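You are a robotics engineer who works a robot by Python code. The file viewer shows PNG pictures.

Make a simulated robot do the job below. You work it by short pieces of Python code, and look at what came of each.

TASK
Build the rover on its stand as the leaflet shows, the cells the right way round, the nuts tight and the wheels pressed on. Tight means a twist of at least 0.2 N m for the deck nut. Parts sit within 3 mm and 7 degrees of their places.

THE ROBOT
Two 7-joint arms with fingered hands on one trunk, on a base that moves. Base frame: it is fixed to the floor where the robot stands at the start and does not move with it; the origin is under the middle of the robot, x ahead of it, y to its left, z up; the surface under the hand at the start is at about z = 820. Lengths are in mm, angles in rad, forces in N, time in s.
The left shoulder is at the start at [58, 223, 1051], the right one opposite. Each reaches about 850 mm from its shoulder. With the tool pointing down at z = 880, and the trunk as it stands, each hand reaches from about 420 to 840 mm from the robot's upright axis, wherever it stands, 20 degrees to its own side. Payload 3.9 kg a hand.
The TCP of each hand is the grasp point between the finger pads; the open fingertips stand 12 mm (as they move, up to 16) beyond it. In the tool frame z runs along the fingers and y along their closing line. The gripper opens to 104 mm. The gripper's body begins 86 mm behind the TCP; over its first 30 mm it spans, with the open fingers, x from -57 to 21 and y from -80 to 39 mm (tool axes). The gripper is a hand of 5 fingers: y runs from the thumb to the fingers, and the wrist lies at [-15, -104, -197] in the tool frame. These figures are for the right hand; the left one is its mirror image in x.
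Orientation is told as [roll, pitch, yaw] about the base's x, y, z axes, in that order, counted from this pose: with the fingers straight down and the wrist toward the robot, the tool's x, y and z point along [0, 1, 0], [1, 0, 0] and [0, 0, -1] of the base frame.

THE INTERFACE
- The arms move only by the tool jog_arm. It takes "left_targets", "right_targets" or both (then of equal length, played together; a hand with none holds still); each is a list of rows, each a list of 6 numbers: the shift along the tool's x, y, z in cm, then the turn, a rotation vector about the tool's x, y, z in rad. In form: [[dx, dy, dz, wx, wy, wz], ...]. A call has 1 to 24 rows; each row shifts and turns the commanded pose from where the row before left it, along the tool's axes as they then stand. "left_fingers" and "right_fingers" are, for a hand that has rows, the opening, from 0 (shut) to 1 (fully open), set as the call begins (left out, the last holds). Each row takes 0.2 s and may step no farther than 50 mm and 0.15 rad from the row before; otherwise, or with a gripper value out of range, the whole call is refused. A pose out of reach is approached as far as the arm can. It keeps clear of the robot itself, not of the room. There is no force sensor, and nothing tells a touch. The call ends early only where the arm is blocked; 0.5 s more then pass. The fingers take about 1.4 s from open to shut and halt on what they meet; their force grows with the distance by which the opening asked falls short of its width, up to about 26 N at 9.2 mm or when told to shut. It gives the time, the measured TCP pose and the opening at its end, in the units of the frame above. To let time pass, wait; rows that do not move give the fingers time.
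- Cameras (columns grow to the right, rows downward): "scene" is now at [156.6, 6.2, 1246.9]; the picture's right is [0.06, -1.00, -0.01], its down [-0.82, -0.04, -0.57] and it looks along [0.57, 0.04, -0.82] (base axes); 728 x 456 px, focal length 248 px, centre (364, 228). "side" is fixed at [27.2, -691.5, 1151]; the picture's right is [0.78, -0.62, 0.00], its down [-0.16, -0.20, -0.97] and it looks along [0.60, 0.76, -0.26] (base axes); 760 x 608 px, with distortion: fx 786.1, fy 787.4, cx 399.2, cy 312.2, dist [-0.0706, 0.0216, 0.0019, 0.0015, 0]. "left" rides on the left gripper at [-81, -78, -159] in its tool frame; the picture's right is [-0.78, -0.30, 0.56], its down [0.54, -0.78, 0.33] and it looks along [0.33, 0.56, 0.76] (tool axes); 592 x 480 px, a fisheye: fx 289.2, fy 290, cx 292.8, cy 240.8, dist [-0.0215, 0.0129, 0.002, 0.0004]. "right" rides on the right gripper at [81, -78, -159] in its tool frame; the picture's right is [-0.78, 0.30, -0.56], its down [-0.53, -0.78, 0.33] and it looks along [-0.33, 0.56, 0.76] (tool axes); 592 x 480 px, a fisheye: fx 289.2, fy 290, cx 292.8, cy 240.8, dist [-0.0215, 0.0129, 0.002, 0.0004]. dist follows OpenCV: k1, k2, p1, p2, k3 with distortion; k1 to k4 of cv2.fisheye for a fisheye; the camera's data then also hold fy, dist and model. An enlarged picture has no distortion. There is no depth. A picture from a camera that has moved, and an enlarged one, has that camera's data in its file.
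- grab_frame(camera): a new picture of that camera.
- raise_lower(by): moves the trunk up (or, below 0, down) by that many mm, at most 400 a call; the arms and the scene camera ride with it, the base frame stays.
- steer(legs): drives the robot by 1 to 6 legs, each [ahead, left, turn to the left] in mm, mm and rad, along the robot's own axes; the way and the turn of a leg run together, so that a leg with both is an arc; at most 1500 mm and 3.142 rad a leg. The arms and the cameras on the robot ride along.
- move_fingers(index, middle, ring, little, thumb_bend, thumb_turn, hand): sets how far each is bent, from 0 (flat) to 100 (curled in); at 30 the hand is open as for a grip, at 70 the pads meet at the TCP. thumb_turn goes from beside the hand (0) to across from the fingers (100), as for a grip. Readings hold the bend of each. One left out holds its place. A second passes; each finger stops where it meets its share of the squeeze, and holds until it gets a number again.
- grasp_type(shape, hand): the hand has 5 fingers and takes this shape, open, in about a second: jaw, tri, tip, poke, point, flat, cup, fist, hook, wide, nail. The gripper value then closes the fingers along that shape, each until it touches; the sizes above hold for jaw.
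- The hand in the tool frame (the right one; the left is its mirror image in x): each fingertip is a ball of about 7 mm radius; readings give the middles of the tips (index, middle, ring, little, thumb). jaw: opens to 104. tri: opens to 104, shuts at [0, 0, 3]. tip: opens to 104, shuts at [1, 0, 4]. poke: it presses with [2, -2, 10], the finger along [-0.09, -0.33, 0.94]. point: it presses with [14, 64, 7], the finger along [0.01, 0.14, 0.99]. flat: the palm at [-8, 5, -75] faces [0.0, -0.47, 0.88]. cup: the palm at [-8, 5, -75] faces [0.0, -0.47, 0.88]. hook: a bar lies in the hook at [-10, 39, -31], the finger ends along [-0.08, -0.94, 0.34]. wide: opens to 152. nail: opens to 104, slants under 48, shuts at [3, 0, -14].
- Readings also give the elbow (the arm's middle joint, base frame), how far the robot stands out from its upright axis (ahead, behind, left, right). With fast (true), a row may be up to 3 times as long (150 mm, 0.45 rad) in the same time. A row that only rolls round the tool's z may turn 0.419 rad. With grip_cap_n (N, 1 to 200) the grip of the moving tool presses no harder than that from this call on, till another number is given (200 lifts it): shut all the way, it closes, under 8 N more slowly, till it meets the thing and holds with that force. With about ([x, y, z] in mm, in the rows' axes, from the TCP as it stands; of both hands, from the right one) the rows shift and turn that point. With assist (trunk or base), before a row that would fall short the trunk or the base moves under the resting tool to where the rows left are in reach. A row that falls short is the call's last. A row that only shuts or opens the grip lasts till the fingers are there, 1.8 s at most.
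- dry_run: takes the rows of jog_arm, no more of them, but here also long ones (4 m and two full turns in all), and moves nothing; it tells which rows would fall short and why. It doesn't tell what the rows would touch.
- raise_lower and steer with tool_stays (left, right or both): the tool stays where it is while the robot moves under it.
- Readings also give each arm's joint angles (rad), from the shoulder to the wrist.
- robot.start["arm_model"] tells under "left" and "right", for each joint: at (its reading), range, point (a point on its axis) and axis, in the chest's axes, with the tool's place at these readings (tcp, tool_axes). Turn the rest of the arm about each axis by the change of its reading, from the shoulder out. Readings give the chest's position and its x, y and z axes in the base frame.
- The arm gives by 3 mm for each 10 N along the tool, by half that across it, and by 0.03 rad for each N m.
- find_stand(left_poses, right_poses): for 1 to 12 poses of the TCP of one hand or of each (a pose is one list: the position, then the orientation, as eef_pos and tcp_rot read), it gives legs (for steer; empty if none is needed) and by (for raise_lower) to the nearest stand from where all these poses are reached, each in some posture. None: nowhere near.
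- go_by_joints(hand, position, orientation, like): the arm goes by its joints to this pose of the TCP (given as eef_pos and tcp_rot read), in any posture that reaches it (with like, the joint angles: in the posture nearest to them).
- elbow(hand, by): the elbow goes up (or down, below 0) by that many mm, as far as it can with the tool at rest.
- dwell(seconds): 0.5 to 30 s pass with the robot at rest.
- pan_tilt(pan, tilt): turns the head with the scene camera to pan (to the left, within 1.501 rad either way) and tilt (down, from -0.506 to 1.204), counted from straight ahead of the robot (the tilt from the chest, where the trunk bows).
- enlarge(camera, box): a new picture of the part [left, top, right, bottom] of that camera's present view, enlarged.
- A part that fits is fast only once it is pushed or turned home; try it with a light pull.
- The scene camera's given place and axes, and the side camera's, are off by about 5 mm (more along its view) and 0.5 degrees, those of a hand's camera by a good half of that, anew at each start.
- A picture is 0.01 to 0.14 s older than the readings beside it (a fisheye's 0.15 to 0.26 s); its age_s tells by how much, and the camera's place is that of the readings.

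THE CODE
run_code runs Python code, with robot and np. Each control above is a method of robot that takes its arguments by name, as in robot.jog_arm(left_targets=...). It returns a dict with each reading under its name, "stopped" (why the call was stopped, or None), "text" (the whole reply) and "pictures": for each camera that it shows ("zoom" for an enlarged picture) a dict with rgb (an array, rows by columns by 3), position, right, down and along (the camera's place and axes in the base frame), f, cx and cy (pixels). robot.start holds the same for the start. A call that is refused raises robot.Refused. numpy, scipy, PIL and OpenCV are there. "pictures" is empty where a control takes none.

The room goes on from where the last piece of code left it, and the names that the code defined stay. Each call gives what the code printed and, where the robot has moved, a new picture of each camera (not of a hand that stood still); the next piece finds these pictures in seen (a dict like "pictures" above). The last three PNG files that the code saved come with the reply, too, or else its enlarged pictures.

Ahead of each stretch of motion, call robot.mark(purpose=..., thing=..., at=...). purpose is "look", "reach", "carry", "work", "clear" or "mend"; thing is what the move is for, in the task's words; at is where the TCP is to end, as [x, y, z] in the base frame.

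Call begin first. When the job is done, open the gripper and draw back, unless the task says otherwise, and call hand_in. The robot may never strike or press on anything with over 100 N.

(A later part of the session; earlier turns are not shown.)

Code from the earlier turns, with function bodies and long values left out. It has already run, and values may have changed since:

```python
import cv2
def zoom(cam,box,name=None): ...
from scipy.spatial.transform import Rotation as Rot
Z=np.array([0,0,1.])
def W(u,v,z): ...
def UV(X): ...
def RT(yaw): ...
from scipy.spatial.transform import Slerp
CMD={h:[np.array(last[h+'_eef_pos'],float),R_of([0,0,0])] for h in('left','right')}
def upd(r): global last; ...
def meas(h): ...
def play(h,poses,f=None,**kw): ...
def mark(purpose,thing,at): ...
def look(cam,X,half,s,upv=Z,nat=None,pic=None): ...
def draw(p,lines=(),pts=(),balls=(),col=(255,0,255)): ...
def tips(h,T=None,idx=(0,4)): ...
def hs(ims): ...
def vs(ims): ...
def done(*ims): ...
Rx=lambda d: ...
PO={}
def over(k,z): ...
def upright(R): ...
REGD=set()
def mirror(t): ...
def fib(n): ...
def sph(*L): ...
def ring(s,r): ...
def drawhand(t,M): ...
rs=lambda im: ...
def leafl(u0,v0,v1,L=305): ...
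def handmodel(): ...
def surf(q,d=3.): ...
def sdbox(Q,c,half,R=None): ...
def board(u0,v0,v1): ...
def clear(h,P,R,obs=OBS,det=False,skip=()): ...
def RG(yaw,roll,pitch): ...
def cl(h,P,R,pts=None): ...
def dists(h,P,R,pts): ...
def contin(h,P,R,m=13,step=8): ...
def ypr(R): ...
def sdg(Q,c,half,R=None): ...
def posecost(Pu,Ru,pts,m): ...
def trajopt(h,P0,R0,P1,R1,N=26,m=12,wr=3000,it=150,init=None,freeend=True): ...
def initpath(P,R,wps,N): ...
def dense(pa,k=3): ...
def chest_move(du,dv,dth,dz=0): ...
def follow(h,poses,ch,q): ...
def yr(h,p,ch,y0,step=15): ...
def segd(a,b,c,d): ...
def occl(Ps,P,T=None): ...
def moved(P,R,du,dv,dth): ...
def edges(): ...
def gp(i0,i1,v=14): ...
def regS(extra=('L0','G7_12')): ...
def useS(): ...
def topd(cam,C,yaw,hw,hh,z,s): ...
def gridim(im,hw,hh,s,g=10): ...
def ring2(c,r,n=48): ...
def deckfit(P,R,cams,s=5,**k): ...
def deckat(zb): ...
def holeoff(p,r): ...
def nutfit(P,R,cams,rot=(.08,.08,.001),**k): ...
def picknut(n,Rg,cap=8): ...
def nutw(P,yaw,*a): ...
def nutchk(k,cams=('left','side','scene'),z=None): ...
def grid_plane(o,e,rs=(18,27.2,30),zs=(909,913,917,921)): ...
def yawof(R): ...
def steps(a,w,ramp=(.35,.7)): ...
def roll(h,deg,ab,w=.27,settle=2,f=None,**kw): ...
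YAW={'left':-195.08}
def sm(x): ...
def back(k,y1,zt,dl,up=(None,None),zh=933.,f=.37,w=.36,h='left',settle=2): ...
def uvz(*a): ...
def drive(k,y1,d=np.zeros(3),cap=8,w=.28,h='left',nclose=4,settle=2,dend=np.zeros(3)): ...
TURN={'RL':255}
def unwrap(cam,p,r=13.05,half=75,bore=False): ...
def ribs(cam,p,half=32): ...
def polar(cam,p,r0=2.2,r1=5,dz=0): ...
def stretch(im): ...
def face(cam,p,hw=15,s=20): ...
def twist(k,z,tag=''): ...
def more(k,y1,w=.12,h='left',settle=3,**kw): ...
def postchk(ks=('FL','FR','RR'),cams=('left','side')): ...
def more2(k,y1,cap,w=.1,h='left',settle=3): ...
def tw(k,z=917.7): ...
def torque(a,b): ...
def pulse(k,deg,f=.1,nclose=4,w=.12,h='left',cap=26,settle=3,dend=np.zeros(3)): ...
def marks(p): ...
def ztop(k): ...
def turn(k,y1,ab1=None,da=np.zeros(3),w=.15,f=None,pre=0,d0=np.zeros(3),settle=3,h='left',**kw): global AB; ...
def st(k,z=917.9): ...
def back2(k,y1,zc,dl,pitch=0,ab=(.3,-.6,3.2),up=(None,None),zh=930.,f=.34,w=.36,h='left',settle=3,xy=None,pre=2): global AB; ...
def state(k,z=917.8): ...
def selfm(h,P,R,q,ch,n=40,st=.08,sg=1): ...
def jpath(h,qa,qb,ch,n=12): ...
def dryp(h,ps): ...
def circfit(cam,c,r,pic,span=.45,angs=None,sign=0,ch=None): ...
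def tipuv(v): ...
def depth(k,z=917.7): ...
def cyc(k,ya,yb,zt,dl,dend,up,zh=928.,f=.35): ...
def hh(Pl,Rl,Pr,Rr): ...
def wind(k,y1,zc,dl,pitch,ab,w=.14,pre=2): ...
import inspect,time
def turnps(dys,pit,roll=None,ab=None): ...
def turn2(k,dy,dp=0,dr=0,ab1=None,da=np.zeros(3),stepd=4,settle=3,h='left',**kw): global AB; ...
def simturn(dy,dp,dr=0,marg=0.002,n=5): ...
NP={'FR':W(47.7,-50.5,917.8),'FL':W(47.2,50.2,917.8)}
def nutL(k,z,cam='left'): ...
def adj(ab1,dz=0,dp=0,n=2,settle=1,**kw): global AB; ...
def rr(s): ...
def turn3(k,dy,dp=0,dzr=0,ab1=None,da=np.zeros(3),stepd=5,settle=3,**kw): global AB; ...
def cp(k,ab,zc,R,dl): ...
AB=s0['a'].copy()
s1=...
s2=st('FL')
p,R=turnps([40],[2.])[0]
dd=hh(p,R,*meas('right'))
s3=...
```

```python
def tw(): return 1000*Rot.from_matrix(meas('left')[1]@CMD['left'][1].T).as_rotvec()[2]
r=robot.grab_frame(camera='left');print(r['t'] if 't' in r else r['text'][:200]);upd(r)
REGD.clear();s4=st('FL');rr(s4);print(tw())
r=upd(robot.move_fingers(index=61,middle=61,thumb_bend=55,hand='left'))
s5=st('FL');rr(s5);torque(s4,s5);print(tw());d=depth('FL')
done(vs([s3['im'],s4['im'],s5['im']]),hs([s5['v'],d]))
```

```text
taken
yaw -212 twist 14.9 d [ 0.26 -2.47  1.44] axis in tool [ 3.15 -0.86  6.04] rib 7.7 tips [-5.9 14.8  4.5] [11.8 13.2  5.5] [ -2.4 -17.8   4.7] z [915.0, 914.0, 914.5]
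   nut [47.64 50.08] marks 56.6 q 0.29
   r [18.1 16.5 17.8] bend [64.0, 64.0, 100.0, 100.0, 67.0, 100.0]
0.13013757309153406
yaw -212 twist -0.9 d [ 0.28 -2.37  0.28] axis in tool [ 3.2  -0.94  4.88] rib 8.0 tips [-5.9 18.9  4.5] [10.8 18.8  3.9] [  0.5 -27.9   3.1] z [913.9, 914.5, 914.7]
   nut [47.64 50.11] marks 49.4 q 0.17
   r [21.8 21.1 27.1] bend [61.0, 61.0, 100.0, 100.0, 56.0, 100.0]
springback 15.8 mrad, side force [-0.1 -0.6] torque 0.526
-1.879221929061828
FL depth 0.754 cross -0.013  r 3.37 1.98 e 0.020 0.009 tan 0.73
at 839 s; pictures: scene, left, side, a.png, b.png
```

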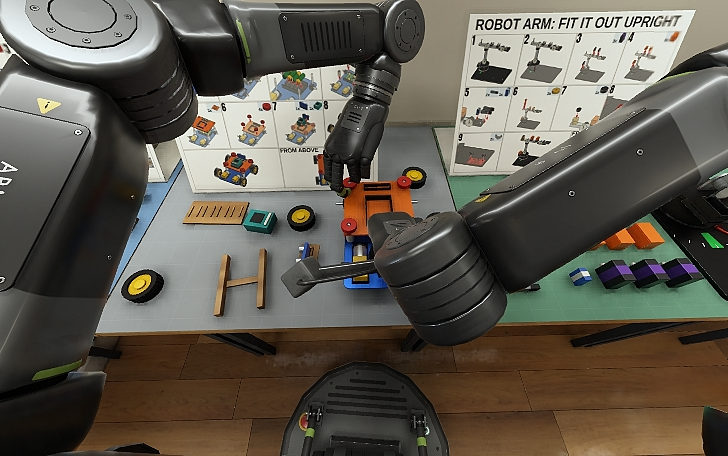

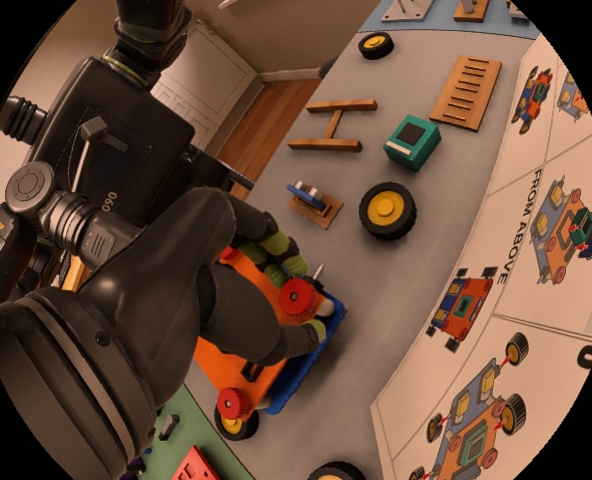

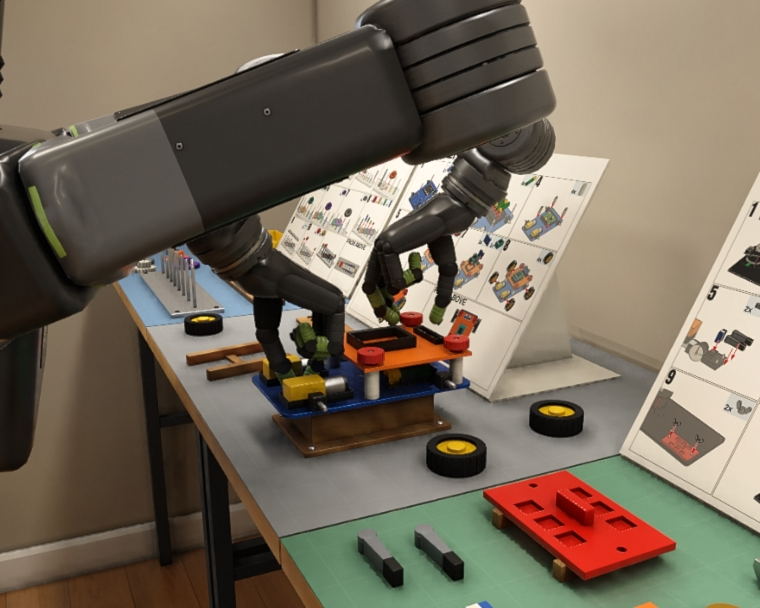

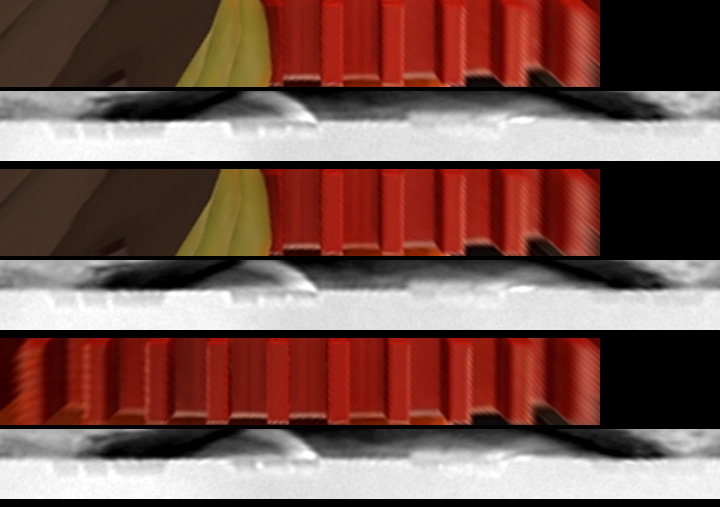

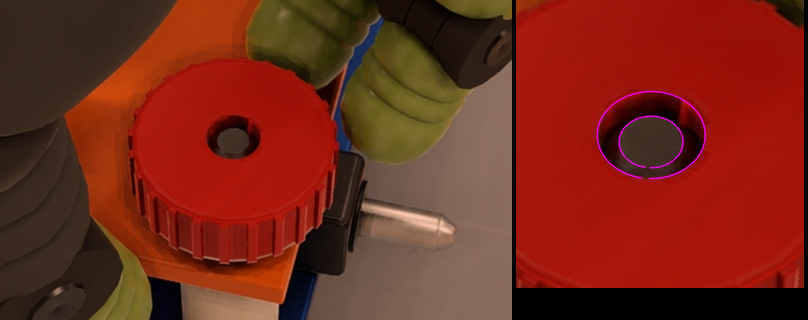

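```python
def rewind(k,y1,dl,pitch=-2.5,ab=(2.7,-2.2,3.2),zc=915.7,w=.2):
    global AB
    AB=np.array([AB[0],AB[1],3.2]);ps=wind(k,y1,zc,dl,pitch,ab,w=w,pre=0);c0,R0=CMD['left'];n=len(ps)
    ps=[(p+R[:,1]*1.2*np.sin(np.pi*(i+1)/n)+.8*np.sin(np.pi*(i+1)/n)*Z,R) for i,(p,R) in enumerate(ps)]
    r=play('left',ps+[ps[-1]],fast=True);YAW['left']=y1;AB=np.array(ab,float);return r
NP['FL']=s5['p'].copy();PO['FL']=NP['FL'][:2].copy() if len(PO['FL'])==2 else NP['FL'].copy()
mark('work','deck nut, front left',over('FL',919))
rewind('FL',-152,uvz(.3,-2.5,.6))
r=upd(robot.move_fingers(index=66,middle=66,thumb_bend=66,hand='left'))
s1=st('FL');rr(s1)
done(vs([s5['im'],s1['im']]),hs([s1['v'],look('side',over('FL',912),(35,20),8)['rgb']]))
```

```text
left t 841.8 cmd [ 44.26  54.02 918.39] meas-cmd [-1.52 -1.26  1.11] rot(mrad) [-2.9  3.4 -4.9] w 31.5 q [ 2.    0.35 -1.83  1.25  2.54 -1.6  -1.73]
yaw -152 twist -3.4 d [ 0.53 -0.32  1.32] axis in tool [ 4.7  -1.02  6.38] rib 6.4 tips [-6.5 12.6  3.9] [12.7 14.6  4.8] [  1.3 -17.7   5. ] z [916.4, 915.6, 913.9]
   nut [47.62 49.87] marks 54.8 q 0.44
   r [17.5 17.5 17.1] bend [66.0, 63.0, 100.0, 100.0, 69.0, 100.0]
at 843 s; pictures: scene, right, left, side, a.png, b.png
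```

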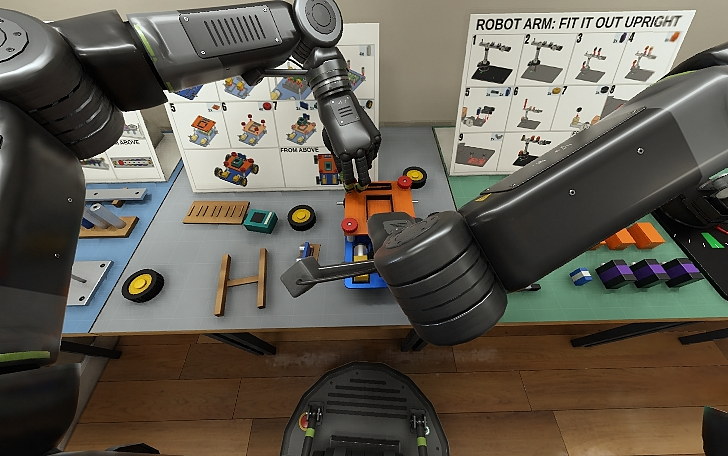

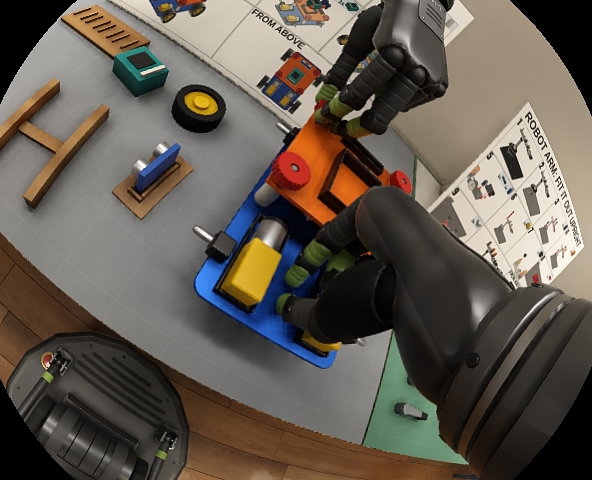

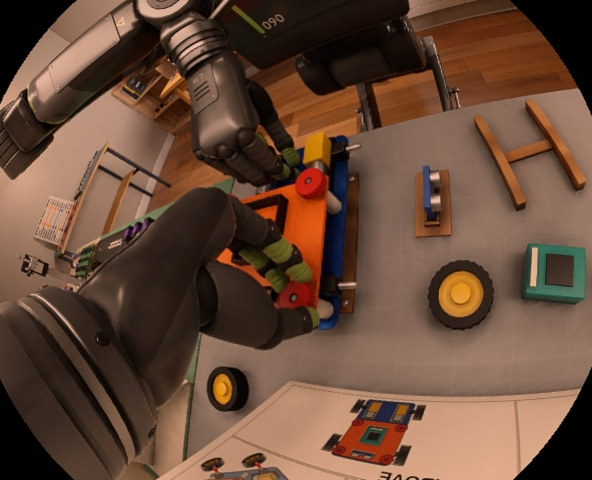

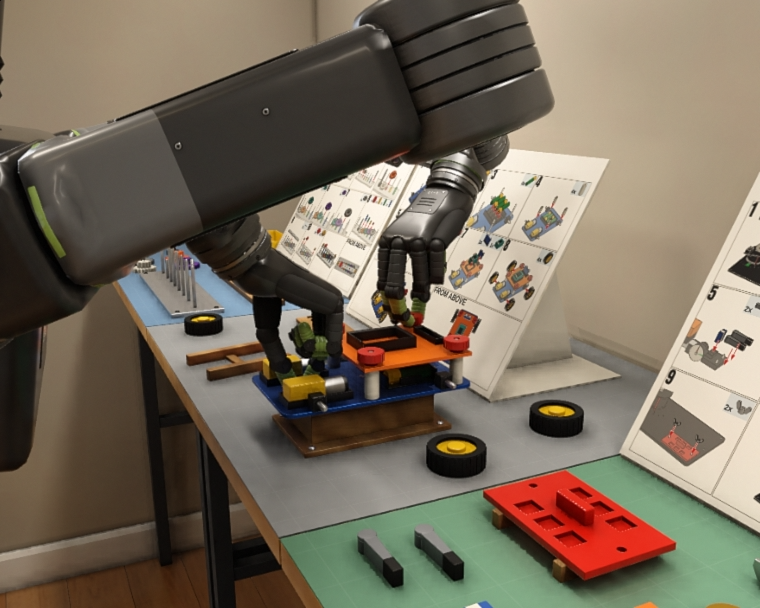

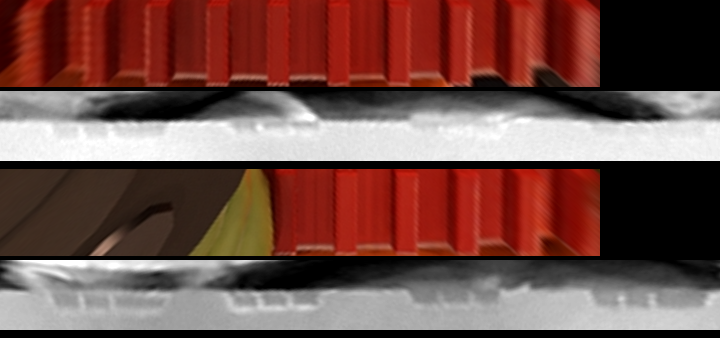

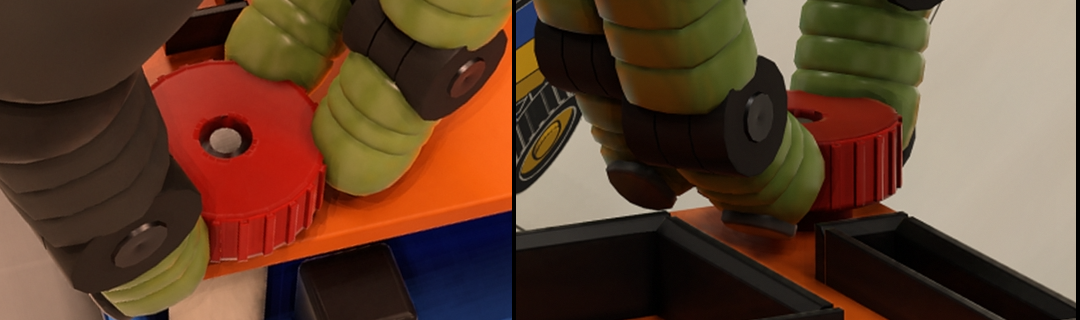

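```python
def twist(k,dy,cend,pend,n=3,settle=3):
    "quick twist about the nut to the commanded position cend and pitch pend"
    global AB
    c0,R0=CMD['left'];y0=YAW['left'];R1=RT(y0-dy)@Rx(pend);a0=c0+R0@AB;ab1=np.array([2.8,-.7,AB[2]]);a1=cend+R1@ab1
    sl=Slerp([0,1],Rot.from_matrix([RT(y0).T@R0,Rx(pend)]));ps=[]
    for i in range(1,n+1):
        t=i/n;R=RT(y0-dy*t)@sl(t).as_matrix();t2=min(1,2*t);ps.append((a0+(a1-a0)*t2-R@(AB+(ab1-AB)*t2),R))
    YAW['left']=y0-dy;TURN[k]+=dy;AB=ab1
    print([UV(p).round(1) for p,R in ps])
    return play('left',ps+[ps[-1]]*settle,fast=True)
twist('FL',60,W(48.3,55.4,918.1),-.5)
s2=st('FL');rr(s2);print(tw())
done(vs([s1['im'],s2['im']]),hs([s2['v'],look('side',over('FL',912),(35,20),8)['rgb']]))
```

```text
[array([ 45.9,  55.2, 918.2]), array([ 47.3,  55.5, 918.1]), array([ 48.3,  55.4, 918.1])]
left t 844.6 cmd [ 48.3  55.4 918.1] meas-cmd [-0.09  0.49 -1.6 ] rot(mrad) [ 4.1 -1.   0.1] w 15.2 q [ 2.05  0.07 -1.93  1.1   2.31 -2.02 -2.62]
yaw -212 twist 0.4 d [ 1.18  0.84 -0.81] axis in tool [ 6.95 -2.08  3.94] rib 9.2 tips [-4.6 12.3  3.9] [10.2 16.2  4.7] [  2.2 -17.7   1.6] z [913.5, 912.7, 915.5]
   nut [47.54 49.28] marks 33.7 q 0.36
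   r [18.4 18.6 16.3] bend [67.0, 63.0, 100.0, 100.0, 62.0, 100.0]
0.06159541581722806
at 845 s; pictures: scene, right, left, side, a.png, b.png
```

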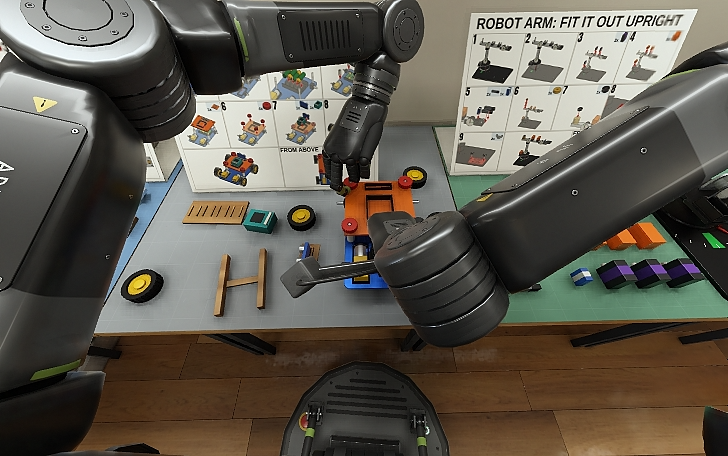

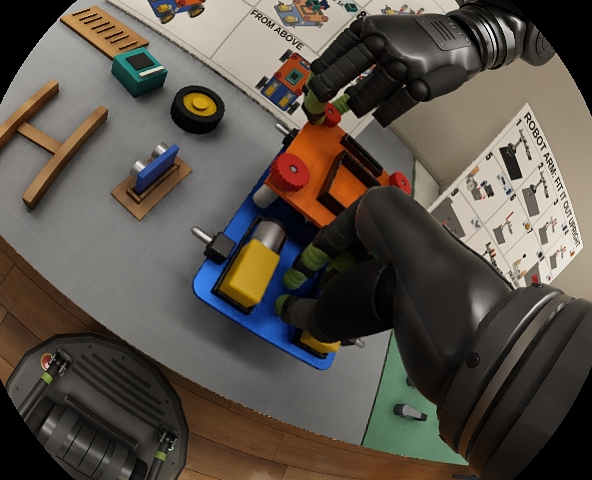

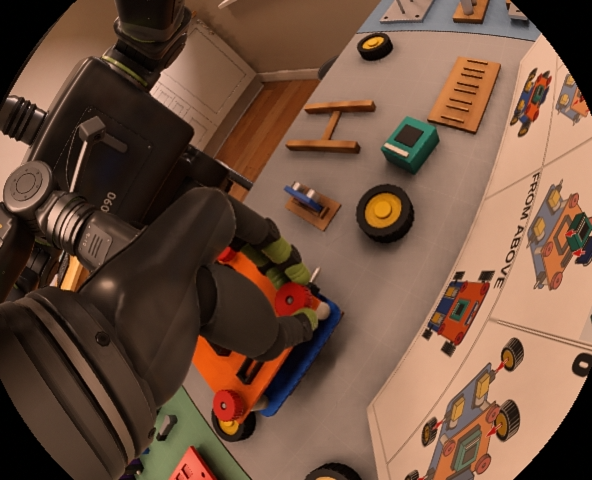

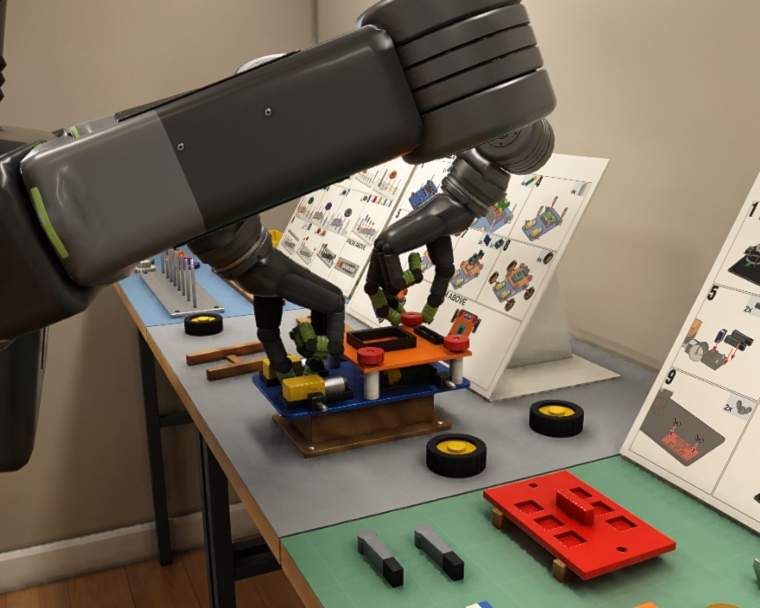

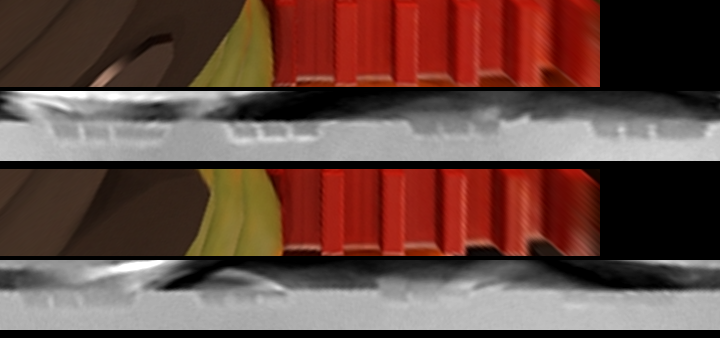

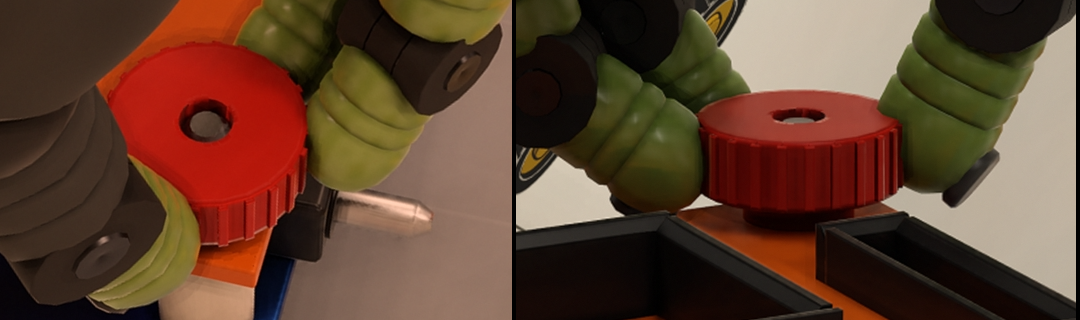

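```python
r=upd(robot.move_fingers(index=61,middle=61,thumb_bend=55,hand='left'))
s3=st('FL');rr(s3);torque(s2,s3);d=depth('FL')
NP['FL']=s3['p'].copy();PO['FL']=NP['FL'][:2].copy() if len(PO['FL'])==2 else NP['FL'].copy()
rewind('FL',-152,uvz(.2,-1.9,.9),ab=(2.3,-1.6,3.2),zc=915.7)
r=upd(robot.move_fingers(index=66,middle=66,thumb_bend=66,hand='left'))
s1=st('FL');rr(s1)
done(vs([s3['im'],s1['im']]),hs([s1['v'],look('side',over('FL',912),(35,20),8)['rgb']]))
```

```text
yaw -212 twist -6.6 d [-0.84 -2.19 -0.19] axis in tool [ 3.11 -2.33  4.58] rib 7.2 tips [-6.4 19.8  4. ] [10.8 18.4  4.6] [ -0.4 -28.2   2.7] z [914.1, 913.5, 914.9]
   nut [47.73 49.37] marks 31.9 q 0.36
   r [24.1 22.1 26.1] bend [61.0, 61.0, 100.0, 100.0, 56.0, 100.0]
springback 7.0 mrad, side force [13.5 20.2] torque 0.178
FL depth 0.737 cross -0.005  r 3.37 1.98 e 0.012 0.014 tan 0.72
left t 847.8 cmd [ 45.17  52.62 918.07] meas-cmd [-0.67 -1.83 -0.47] rot(mrad) [ 3.4  2.2 -4.1] w 32.0 q [ 2.    0.35 -1.81  1.24  2.53 -1.61 -1.72]
bore fit 3.27 0.053
yaw -152 twist -5.3 d [ 1.23 -0.97  1.93] axis in tool [ 2.37 -0.47  6.68] rib 2.5 tips [-6.3 13.9  4.2] [10.9 15.   6.8] [ -0.1 -17.6   4.3] z [916.4, 913.8, 914.9]
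   nut [47.65 49.64] marks 38.4 q 0.38
   r [16.7 17.7 17.4] bend [64.0, 63.0, 100.0, 100.0, 67.0, 100.0]
at 849 s; pictures: scene, right, left, side, a.png, b.png
```

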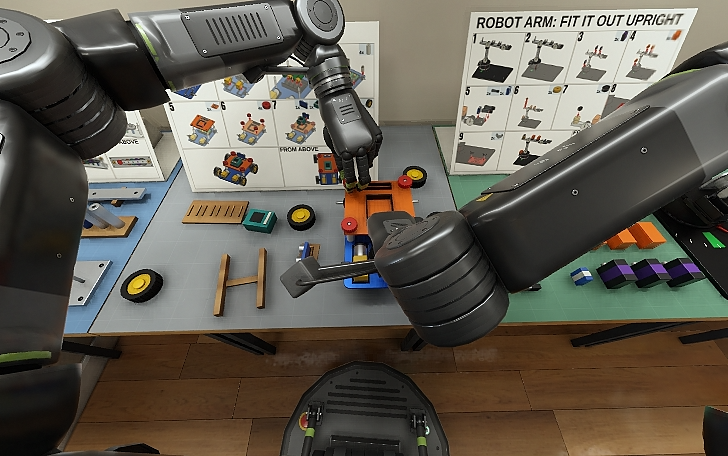

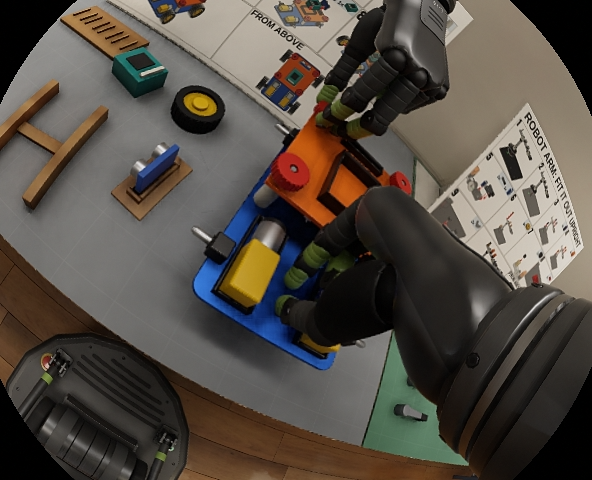

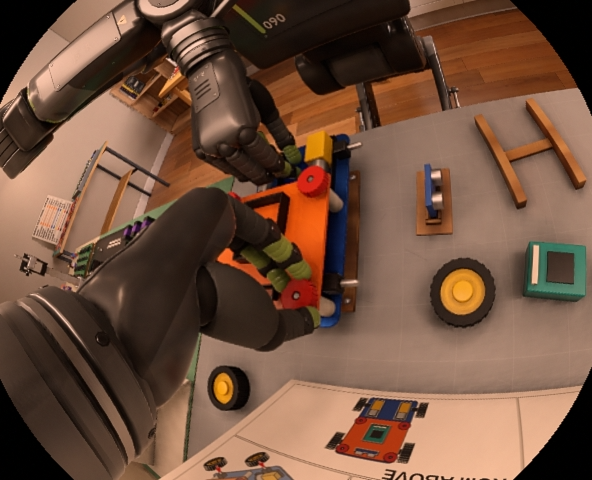

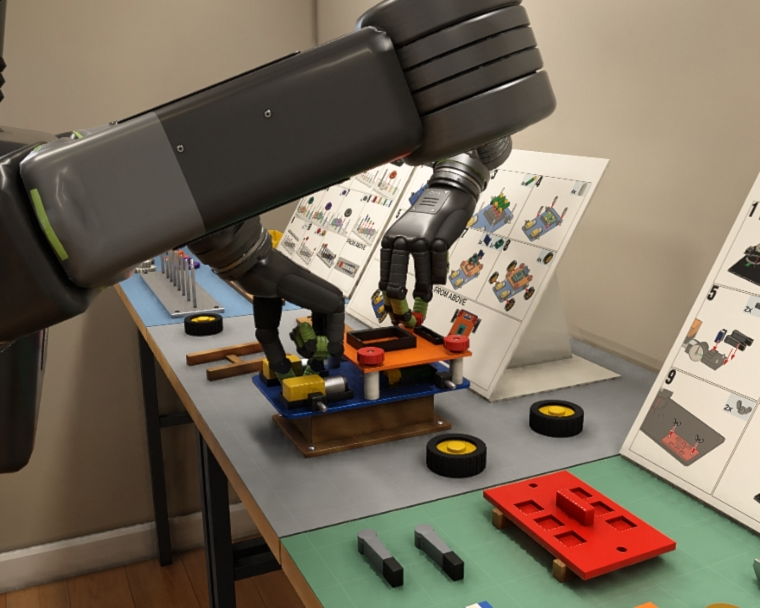

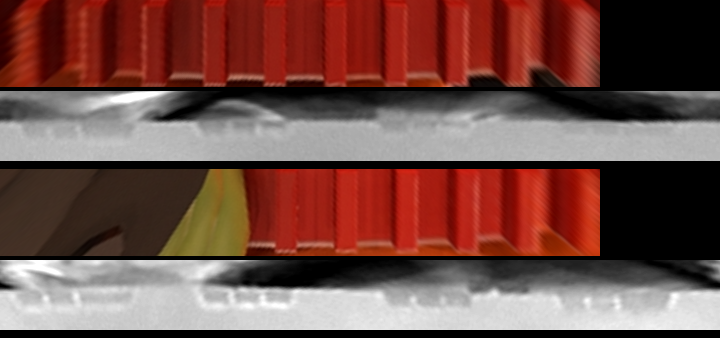

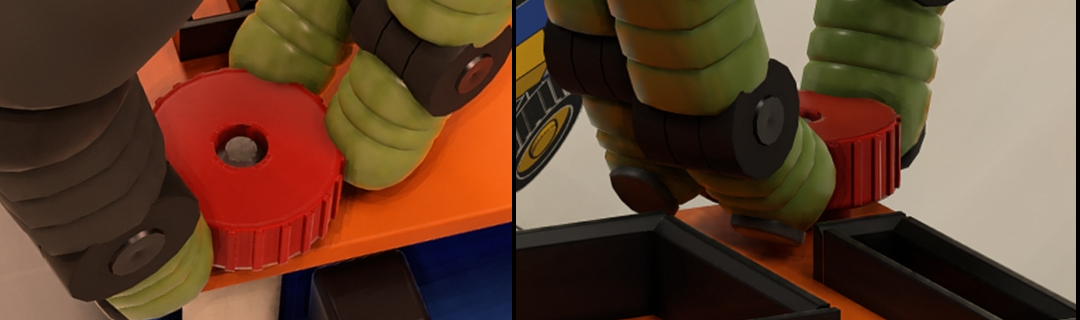

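```python
turn2('FL',24,0,stepd=4,da=uvz(.8,.7,-.2),settle=3)
s2=st('FL');rr(s2);print(tw())
done(vs([s1['im'],s2['im']]),hs([s2['v'],look('side',over('FL',912),(35,20),8)['rgb']]))
```

```text
left t 851.1 cmd [ 46.72  54.17 917.87] meas-cmd [-2.58 -3.15  1.23] rot(mrad) [-3.9 -0.9 -6. ] w 19.9 q [ 1.96  0.21 -1.79  1.1   2.45 -1.87 -2.06]
yaw -176 twist -4.1 d [ 0.34 -1.04  0.19] axis in tool [ 3.77 -0.57  4.75] rib 6.9 tips [-6.3 13.9  4.2] [11.3 13.9  4.9] [  2.4 -19.9   4. ] z [914.5, 913.8, 913.2]
   nut [47.66 49.36] marks 33.6 q 0.46
   r [17.6 16.3 19.4] bend [64.0, 64.0, 100.0, 100.0, 66.0, 100.0]
-6.046261637565303
at 851 s; pictures: scene, left, side, a.png, b.png
```

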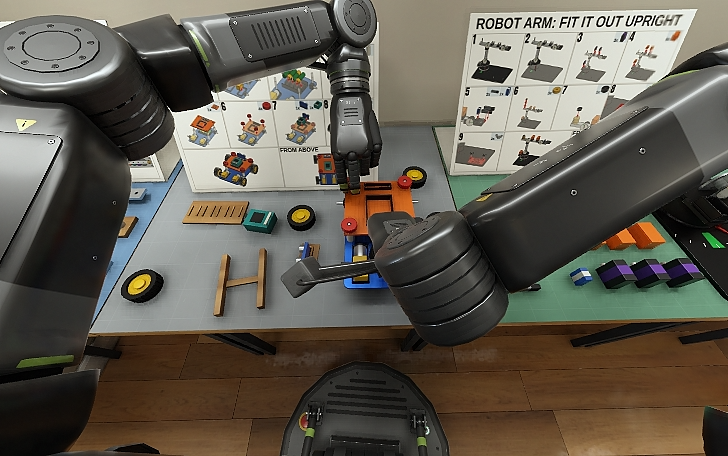

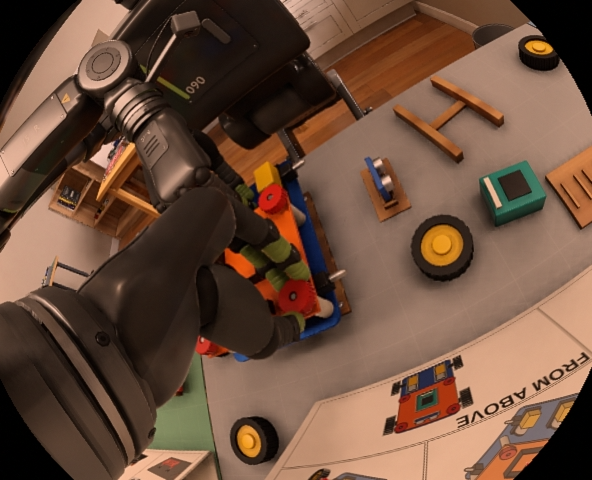

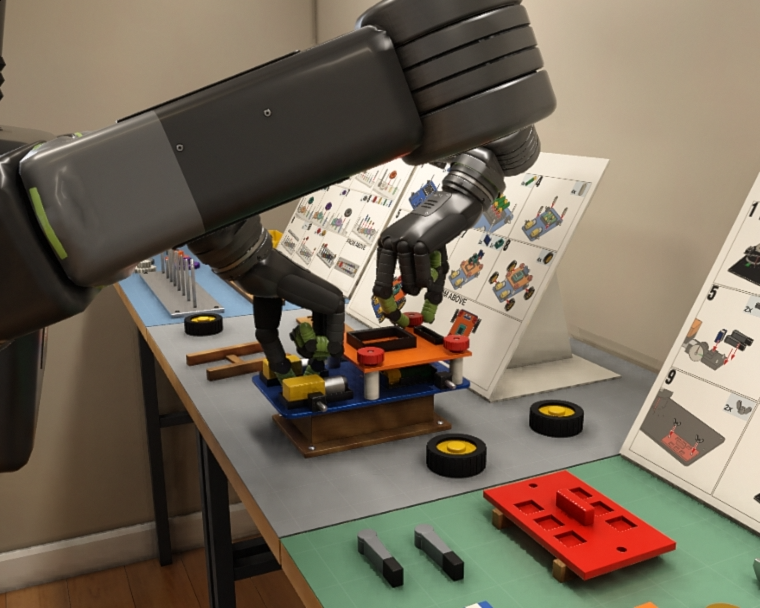

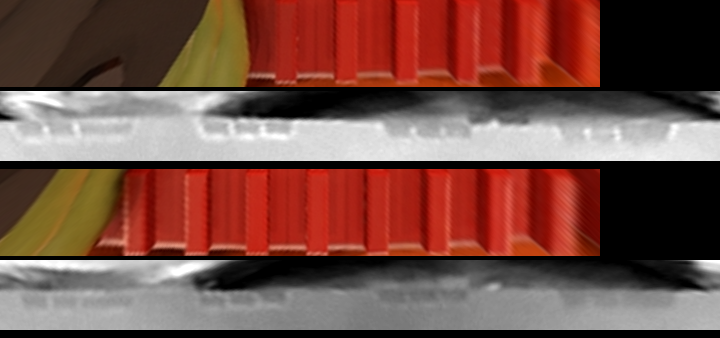

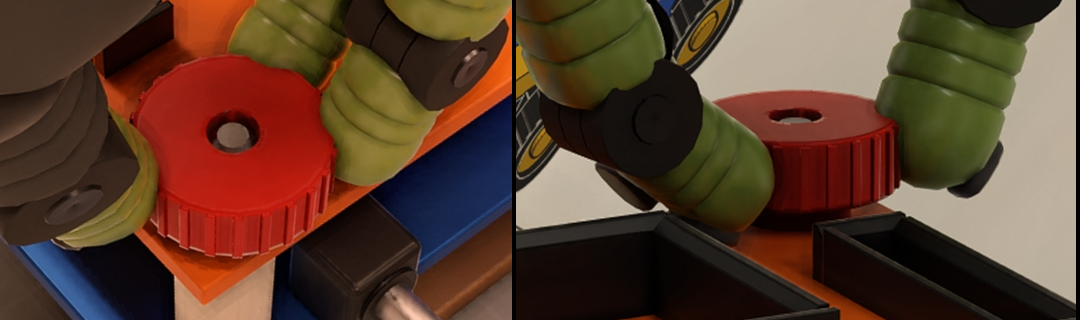

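```python
ims=[];ims2=[]
for i in range(5):
    p=zoom('left',[240,240,360,345]);ims.append(cv2.resize(p['rgb'],(300,262)))
    q_=look('side',over('FL',912),(30,18),5)['rgb'];ims2.append(q_)
    r=robot.grab_frame(camera='left');print({k:r[k] for k in r if k in('t','left_fingertips','left_bend')},r['pictures']['left'].get('age_s'))
    time.sleep(.13)
done(vs([hs(ims),hs(ims2)]))
```

```text
{} 0.164
{} 0.164
{} 0.164
{} 0.164
{} 0.164
at 851 s; pictures: a.png
```

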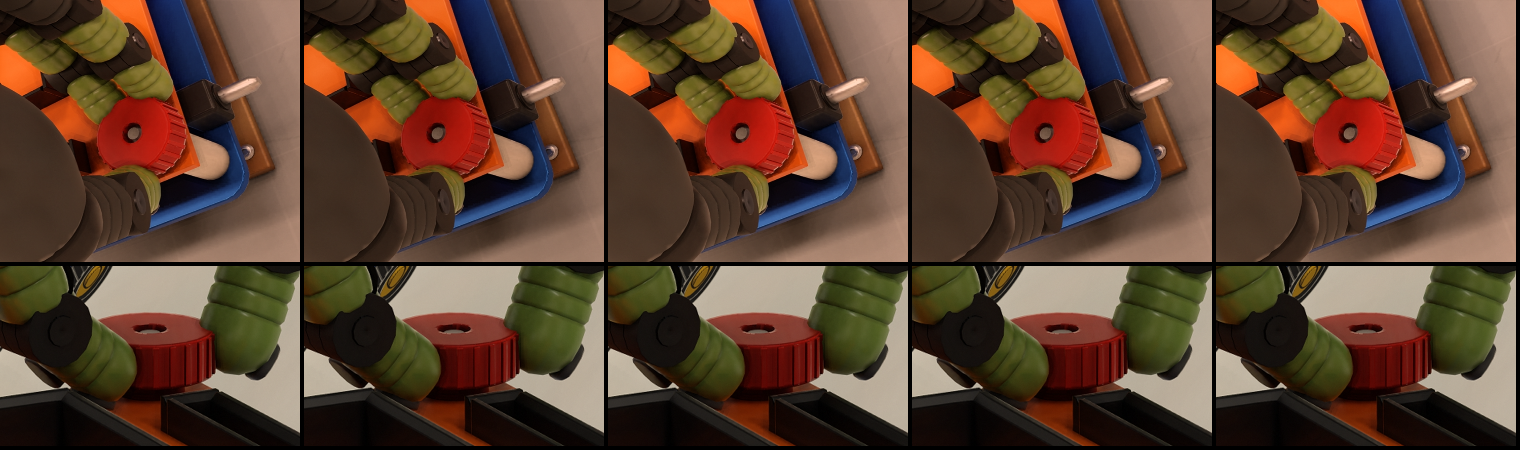

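```python
def ball(v,X,r=7):
    a=X-v['position'];a/=np.linalg.norm(a);e1=np.cross(a,Z);e1/=np.linalg.norm(e1);e2=np.cross(a,e1);t=np.linspace(0,2*np.pi,40)
    return X+r*(np.cos(t)[:,None]*e1+np.sin(t)[:,None]*e2)
T_=tips('left',(s2['P'],s2['R']),(0,1,4))
va=look('left',over('FL',914),(35,30),8,upv=-s2['R'][:,2]);vb=look('side',over('FL',914),(35,30),8)
print(robot.grab_frame(camera='side')['pictures']['side'].get('age_s'))
done(hs([draw(v,[ball(v,t) for t in T_]) for v in(va,vb)]))
```

```text
0.119
at 851 s; pictures: a.png
```

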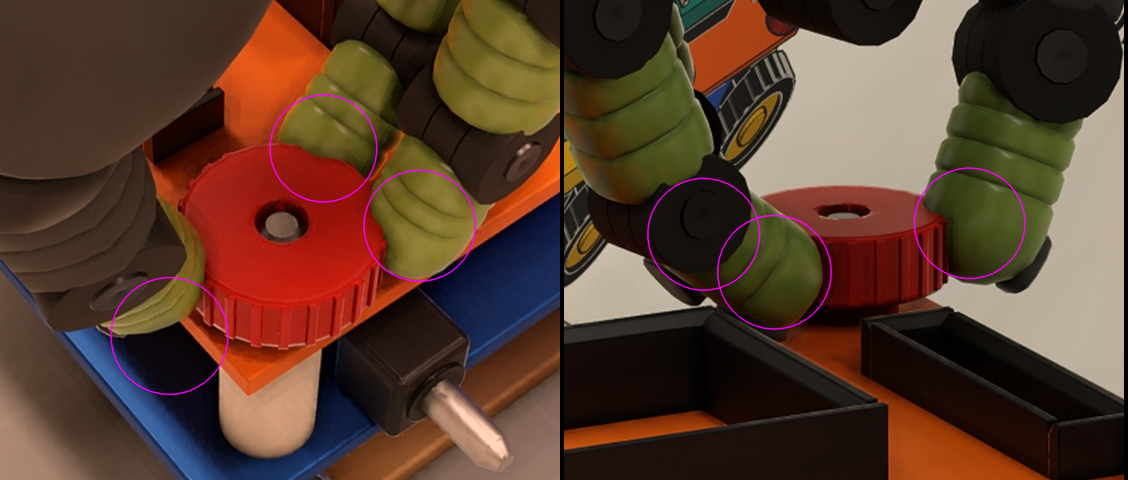

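```python
r=upd(robot.move_fingers(index=69,middle=69,thumb_bend=68,hand='left'))
adj(AB+[0,3.5,0],.9,-1.5,n=3,settle=4)
s3=st('FL');rr(s3);print(tw())
def chk(k,s):
    T_=tips('left',(s['P'],s['R']),(0,1,4));va=look('left',over(k,914),(33,24),7,upv=-s['R'][:,2]);vb=look('side',over(k,914),(33,24),7)
    return hs([draw(v,[ball(v,t) for t in T_]) for v in(va,vb)])
done(vs([s2['im'],s3['im']]),chk('FL',s3))
```

```text
left t 854.1 cmd [ 50.29  54.42 918.56] meas-cmd [-2.26  0.41  0.64] rot(mrad) [  0.8   3.2 -10.3] w 16.4 q [ 1.95  0.19 -1.78  1.04  2.45 -1.92 -2.07]
yaw -176 twist -8.1 d [-0.34 -0.17  0.48] axis in tool [4.77 1.98 5.89] rib 8.0 tips [-7.3 14.2  5.6] [11.9 18.   7.1] [  3.6 -14.8   4. ] z [914.5, 913.2, 914.0]
   nut [47.84 49.34] marks 38.2 q 0.24
   r [17.1 17.6 16.9] bend [61.0, 60.0, 100.0, 100.0, 68.0, 100.0]
-10.290818860793651
at 854 s; pictures: scene, left, side, a.png, b.png
```

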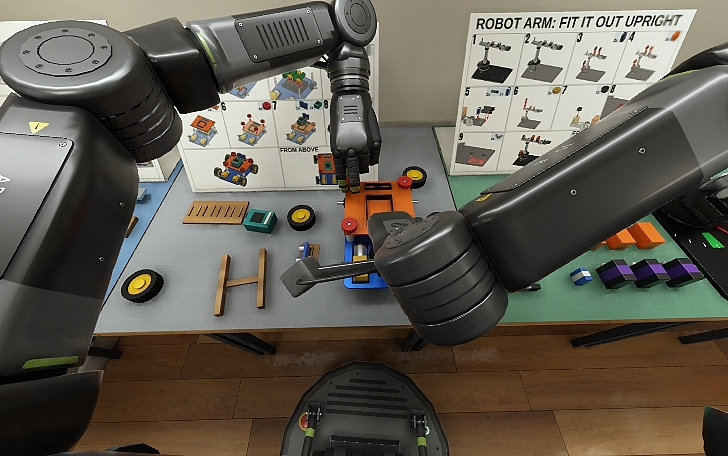

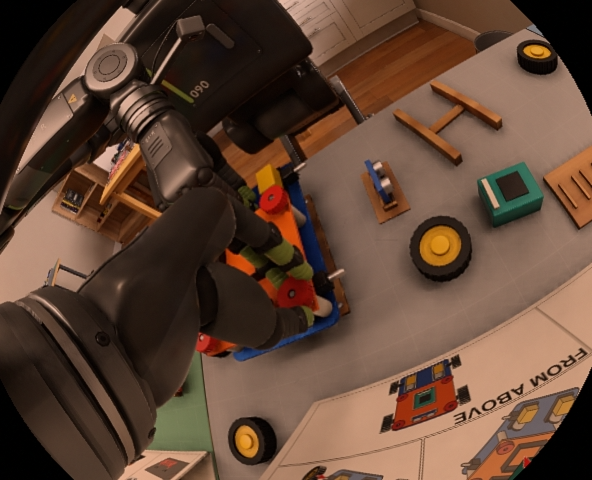

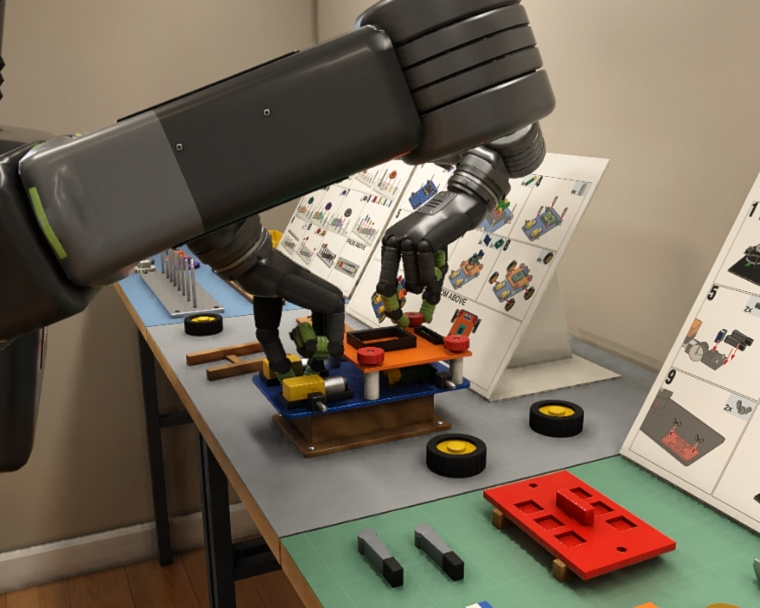

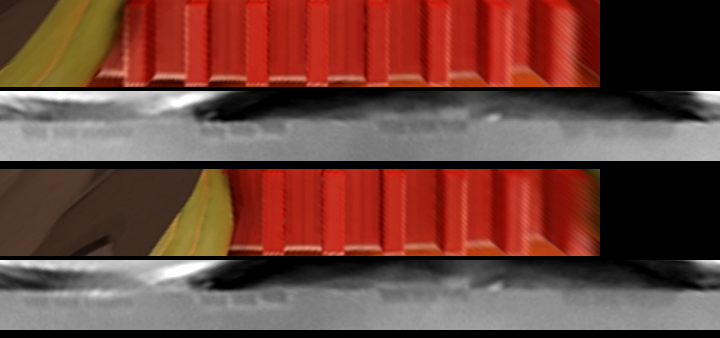

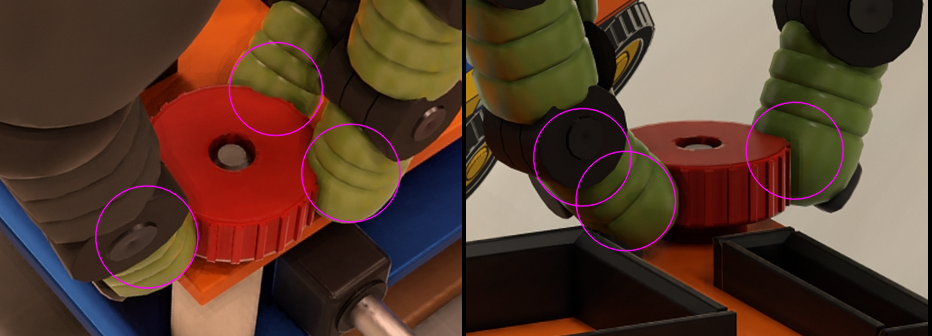

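```python
ps=turnps([18,36],[1.5,3.]);print(dryp('left',ps))
if 'every' in dryp('left',ps):
    turn2('FL',36,3.0,ab1=AB+[-1.2,-1.,0],stepd=18,da=.5*Z,settle=2,fast=True)
    s4=st('FL');rr(s4);print(tw())
    done(vs([s3['im'],s4['im']]),chk('FL',s4))
```

```text
every row is in reach
left t 855.4 cmd [ 49.73  52.4  919.18] meas-cmd [-1.43  1.15  0.22] rot(mrad) [ 9.4  1.8 -2. ] w 14.1 q [ 2.06  0.04 -1.96  1.07  2.34 -2.02 -2.64]
yaw -212 twist -0.4 d [-0.23  1.36  0.41] axis in tool [ 4.99 -0.85  6.24] rib 6.5 tips [-6.6 11.7  6. ] [12.2 14.4  6. ] [ -3.1 -17.4   4.1] z [913.9, 913.8, 915.1]
   nut [47.48 49.19] marks 33.1 q 0.26
   r [17.1 16.9 18.5] bend [63.0, 62.0, 100.0, 100.0, 66.0, 100.0]
-2.0460135376840864
at 855 s; pictures: scene, left, side, a.png, b.png
```

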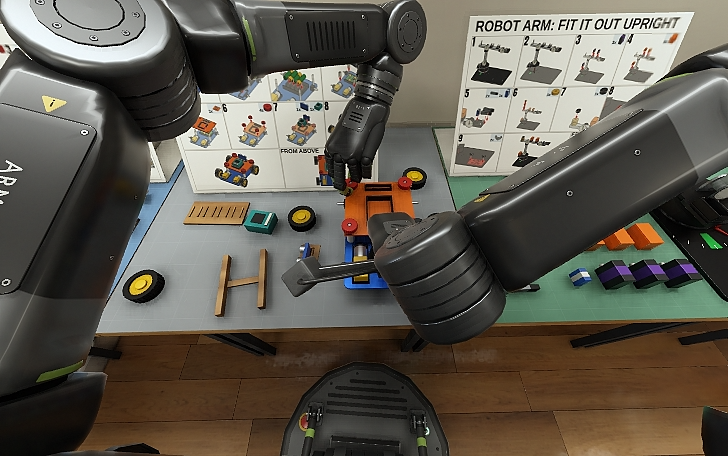

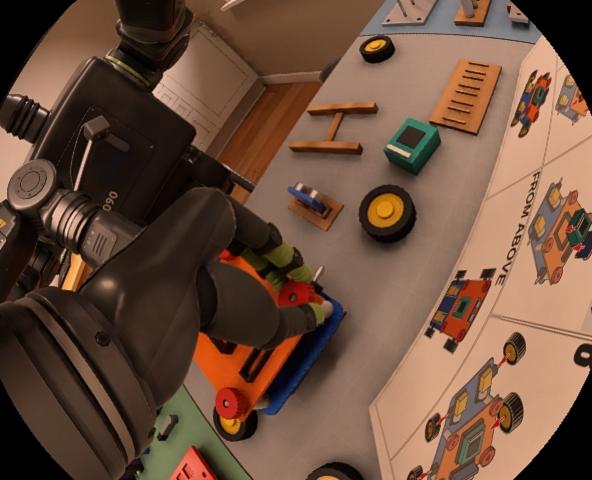

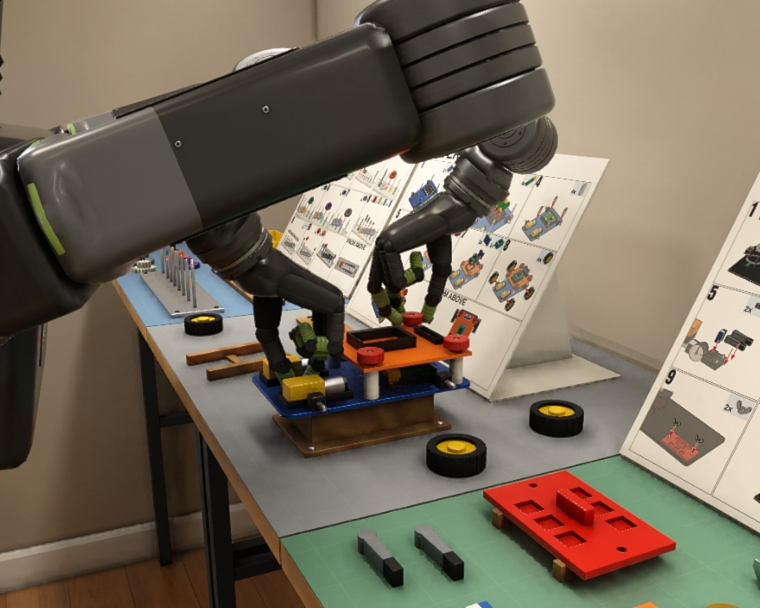

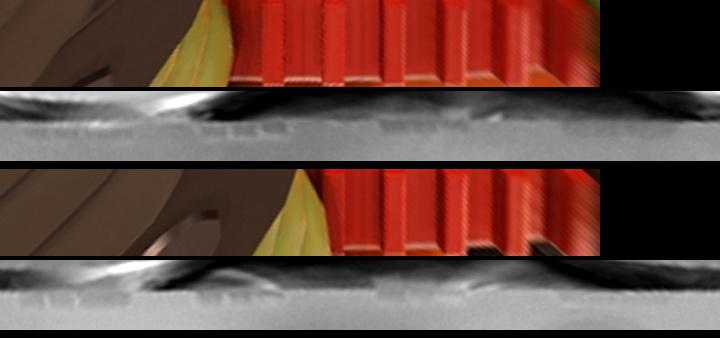

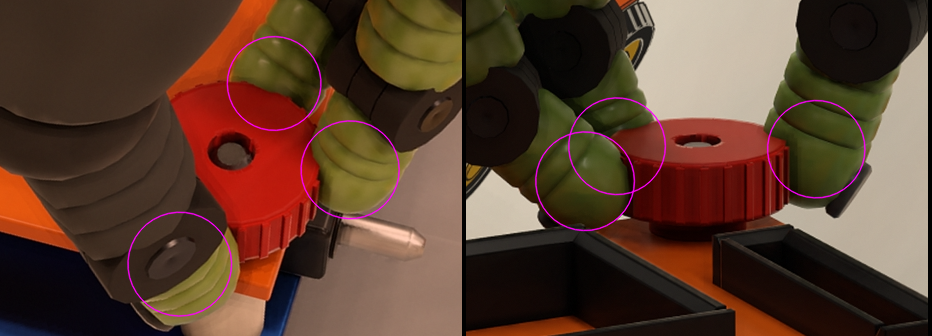

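```python
r=upd(robot.move_fingers(index=60,middle=60,thumb_bend=55,hand='left'))
s5=st('FL');rr(s5);torque(s4,s5);print(tw());d=depth('FL')
ims=[depth(k) for k in('FR','RL')]
done(vs([s4['im'],s5['im']]),hs([d]+ims))
```

```text
yaw -212 twist -4.6 d [-0.67 -1.72  0.85] axis in tool [1.81 0.2  6.73] rib 5.5 tips [-6.5 22.4  5.2] [11.2 19.6  3.8] [  6.5 -27.7   3.7] z [915.3, 916.6, 915.7]
   nut [47.83 49.35] marks 36.3 q 0.29
   r [23.7 21.5 28.3] bend [57.0, 60.0, 100.0, 100.0, 55.0, 100.0]
springback 4.2 mrad, side force [ 2.9 20.5] torque 0.168
-5.979835195899657
FL depth 0.736 cross -0.008  r 3.38 1.98 e 0.012 0.011 tan 0.73
FR depth 0.881 cross -0.002  r 3.39 1.99 e 0.011 0.009 tan 1.06
RL depth 0.555 cross 0.030  r 3.34 2.02 e 0.100 0.132 tan 1.35
at 857 s; pictures: scene, left, side, a.png, b.png
```

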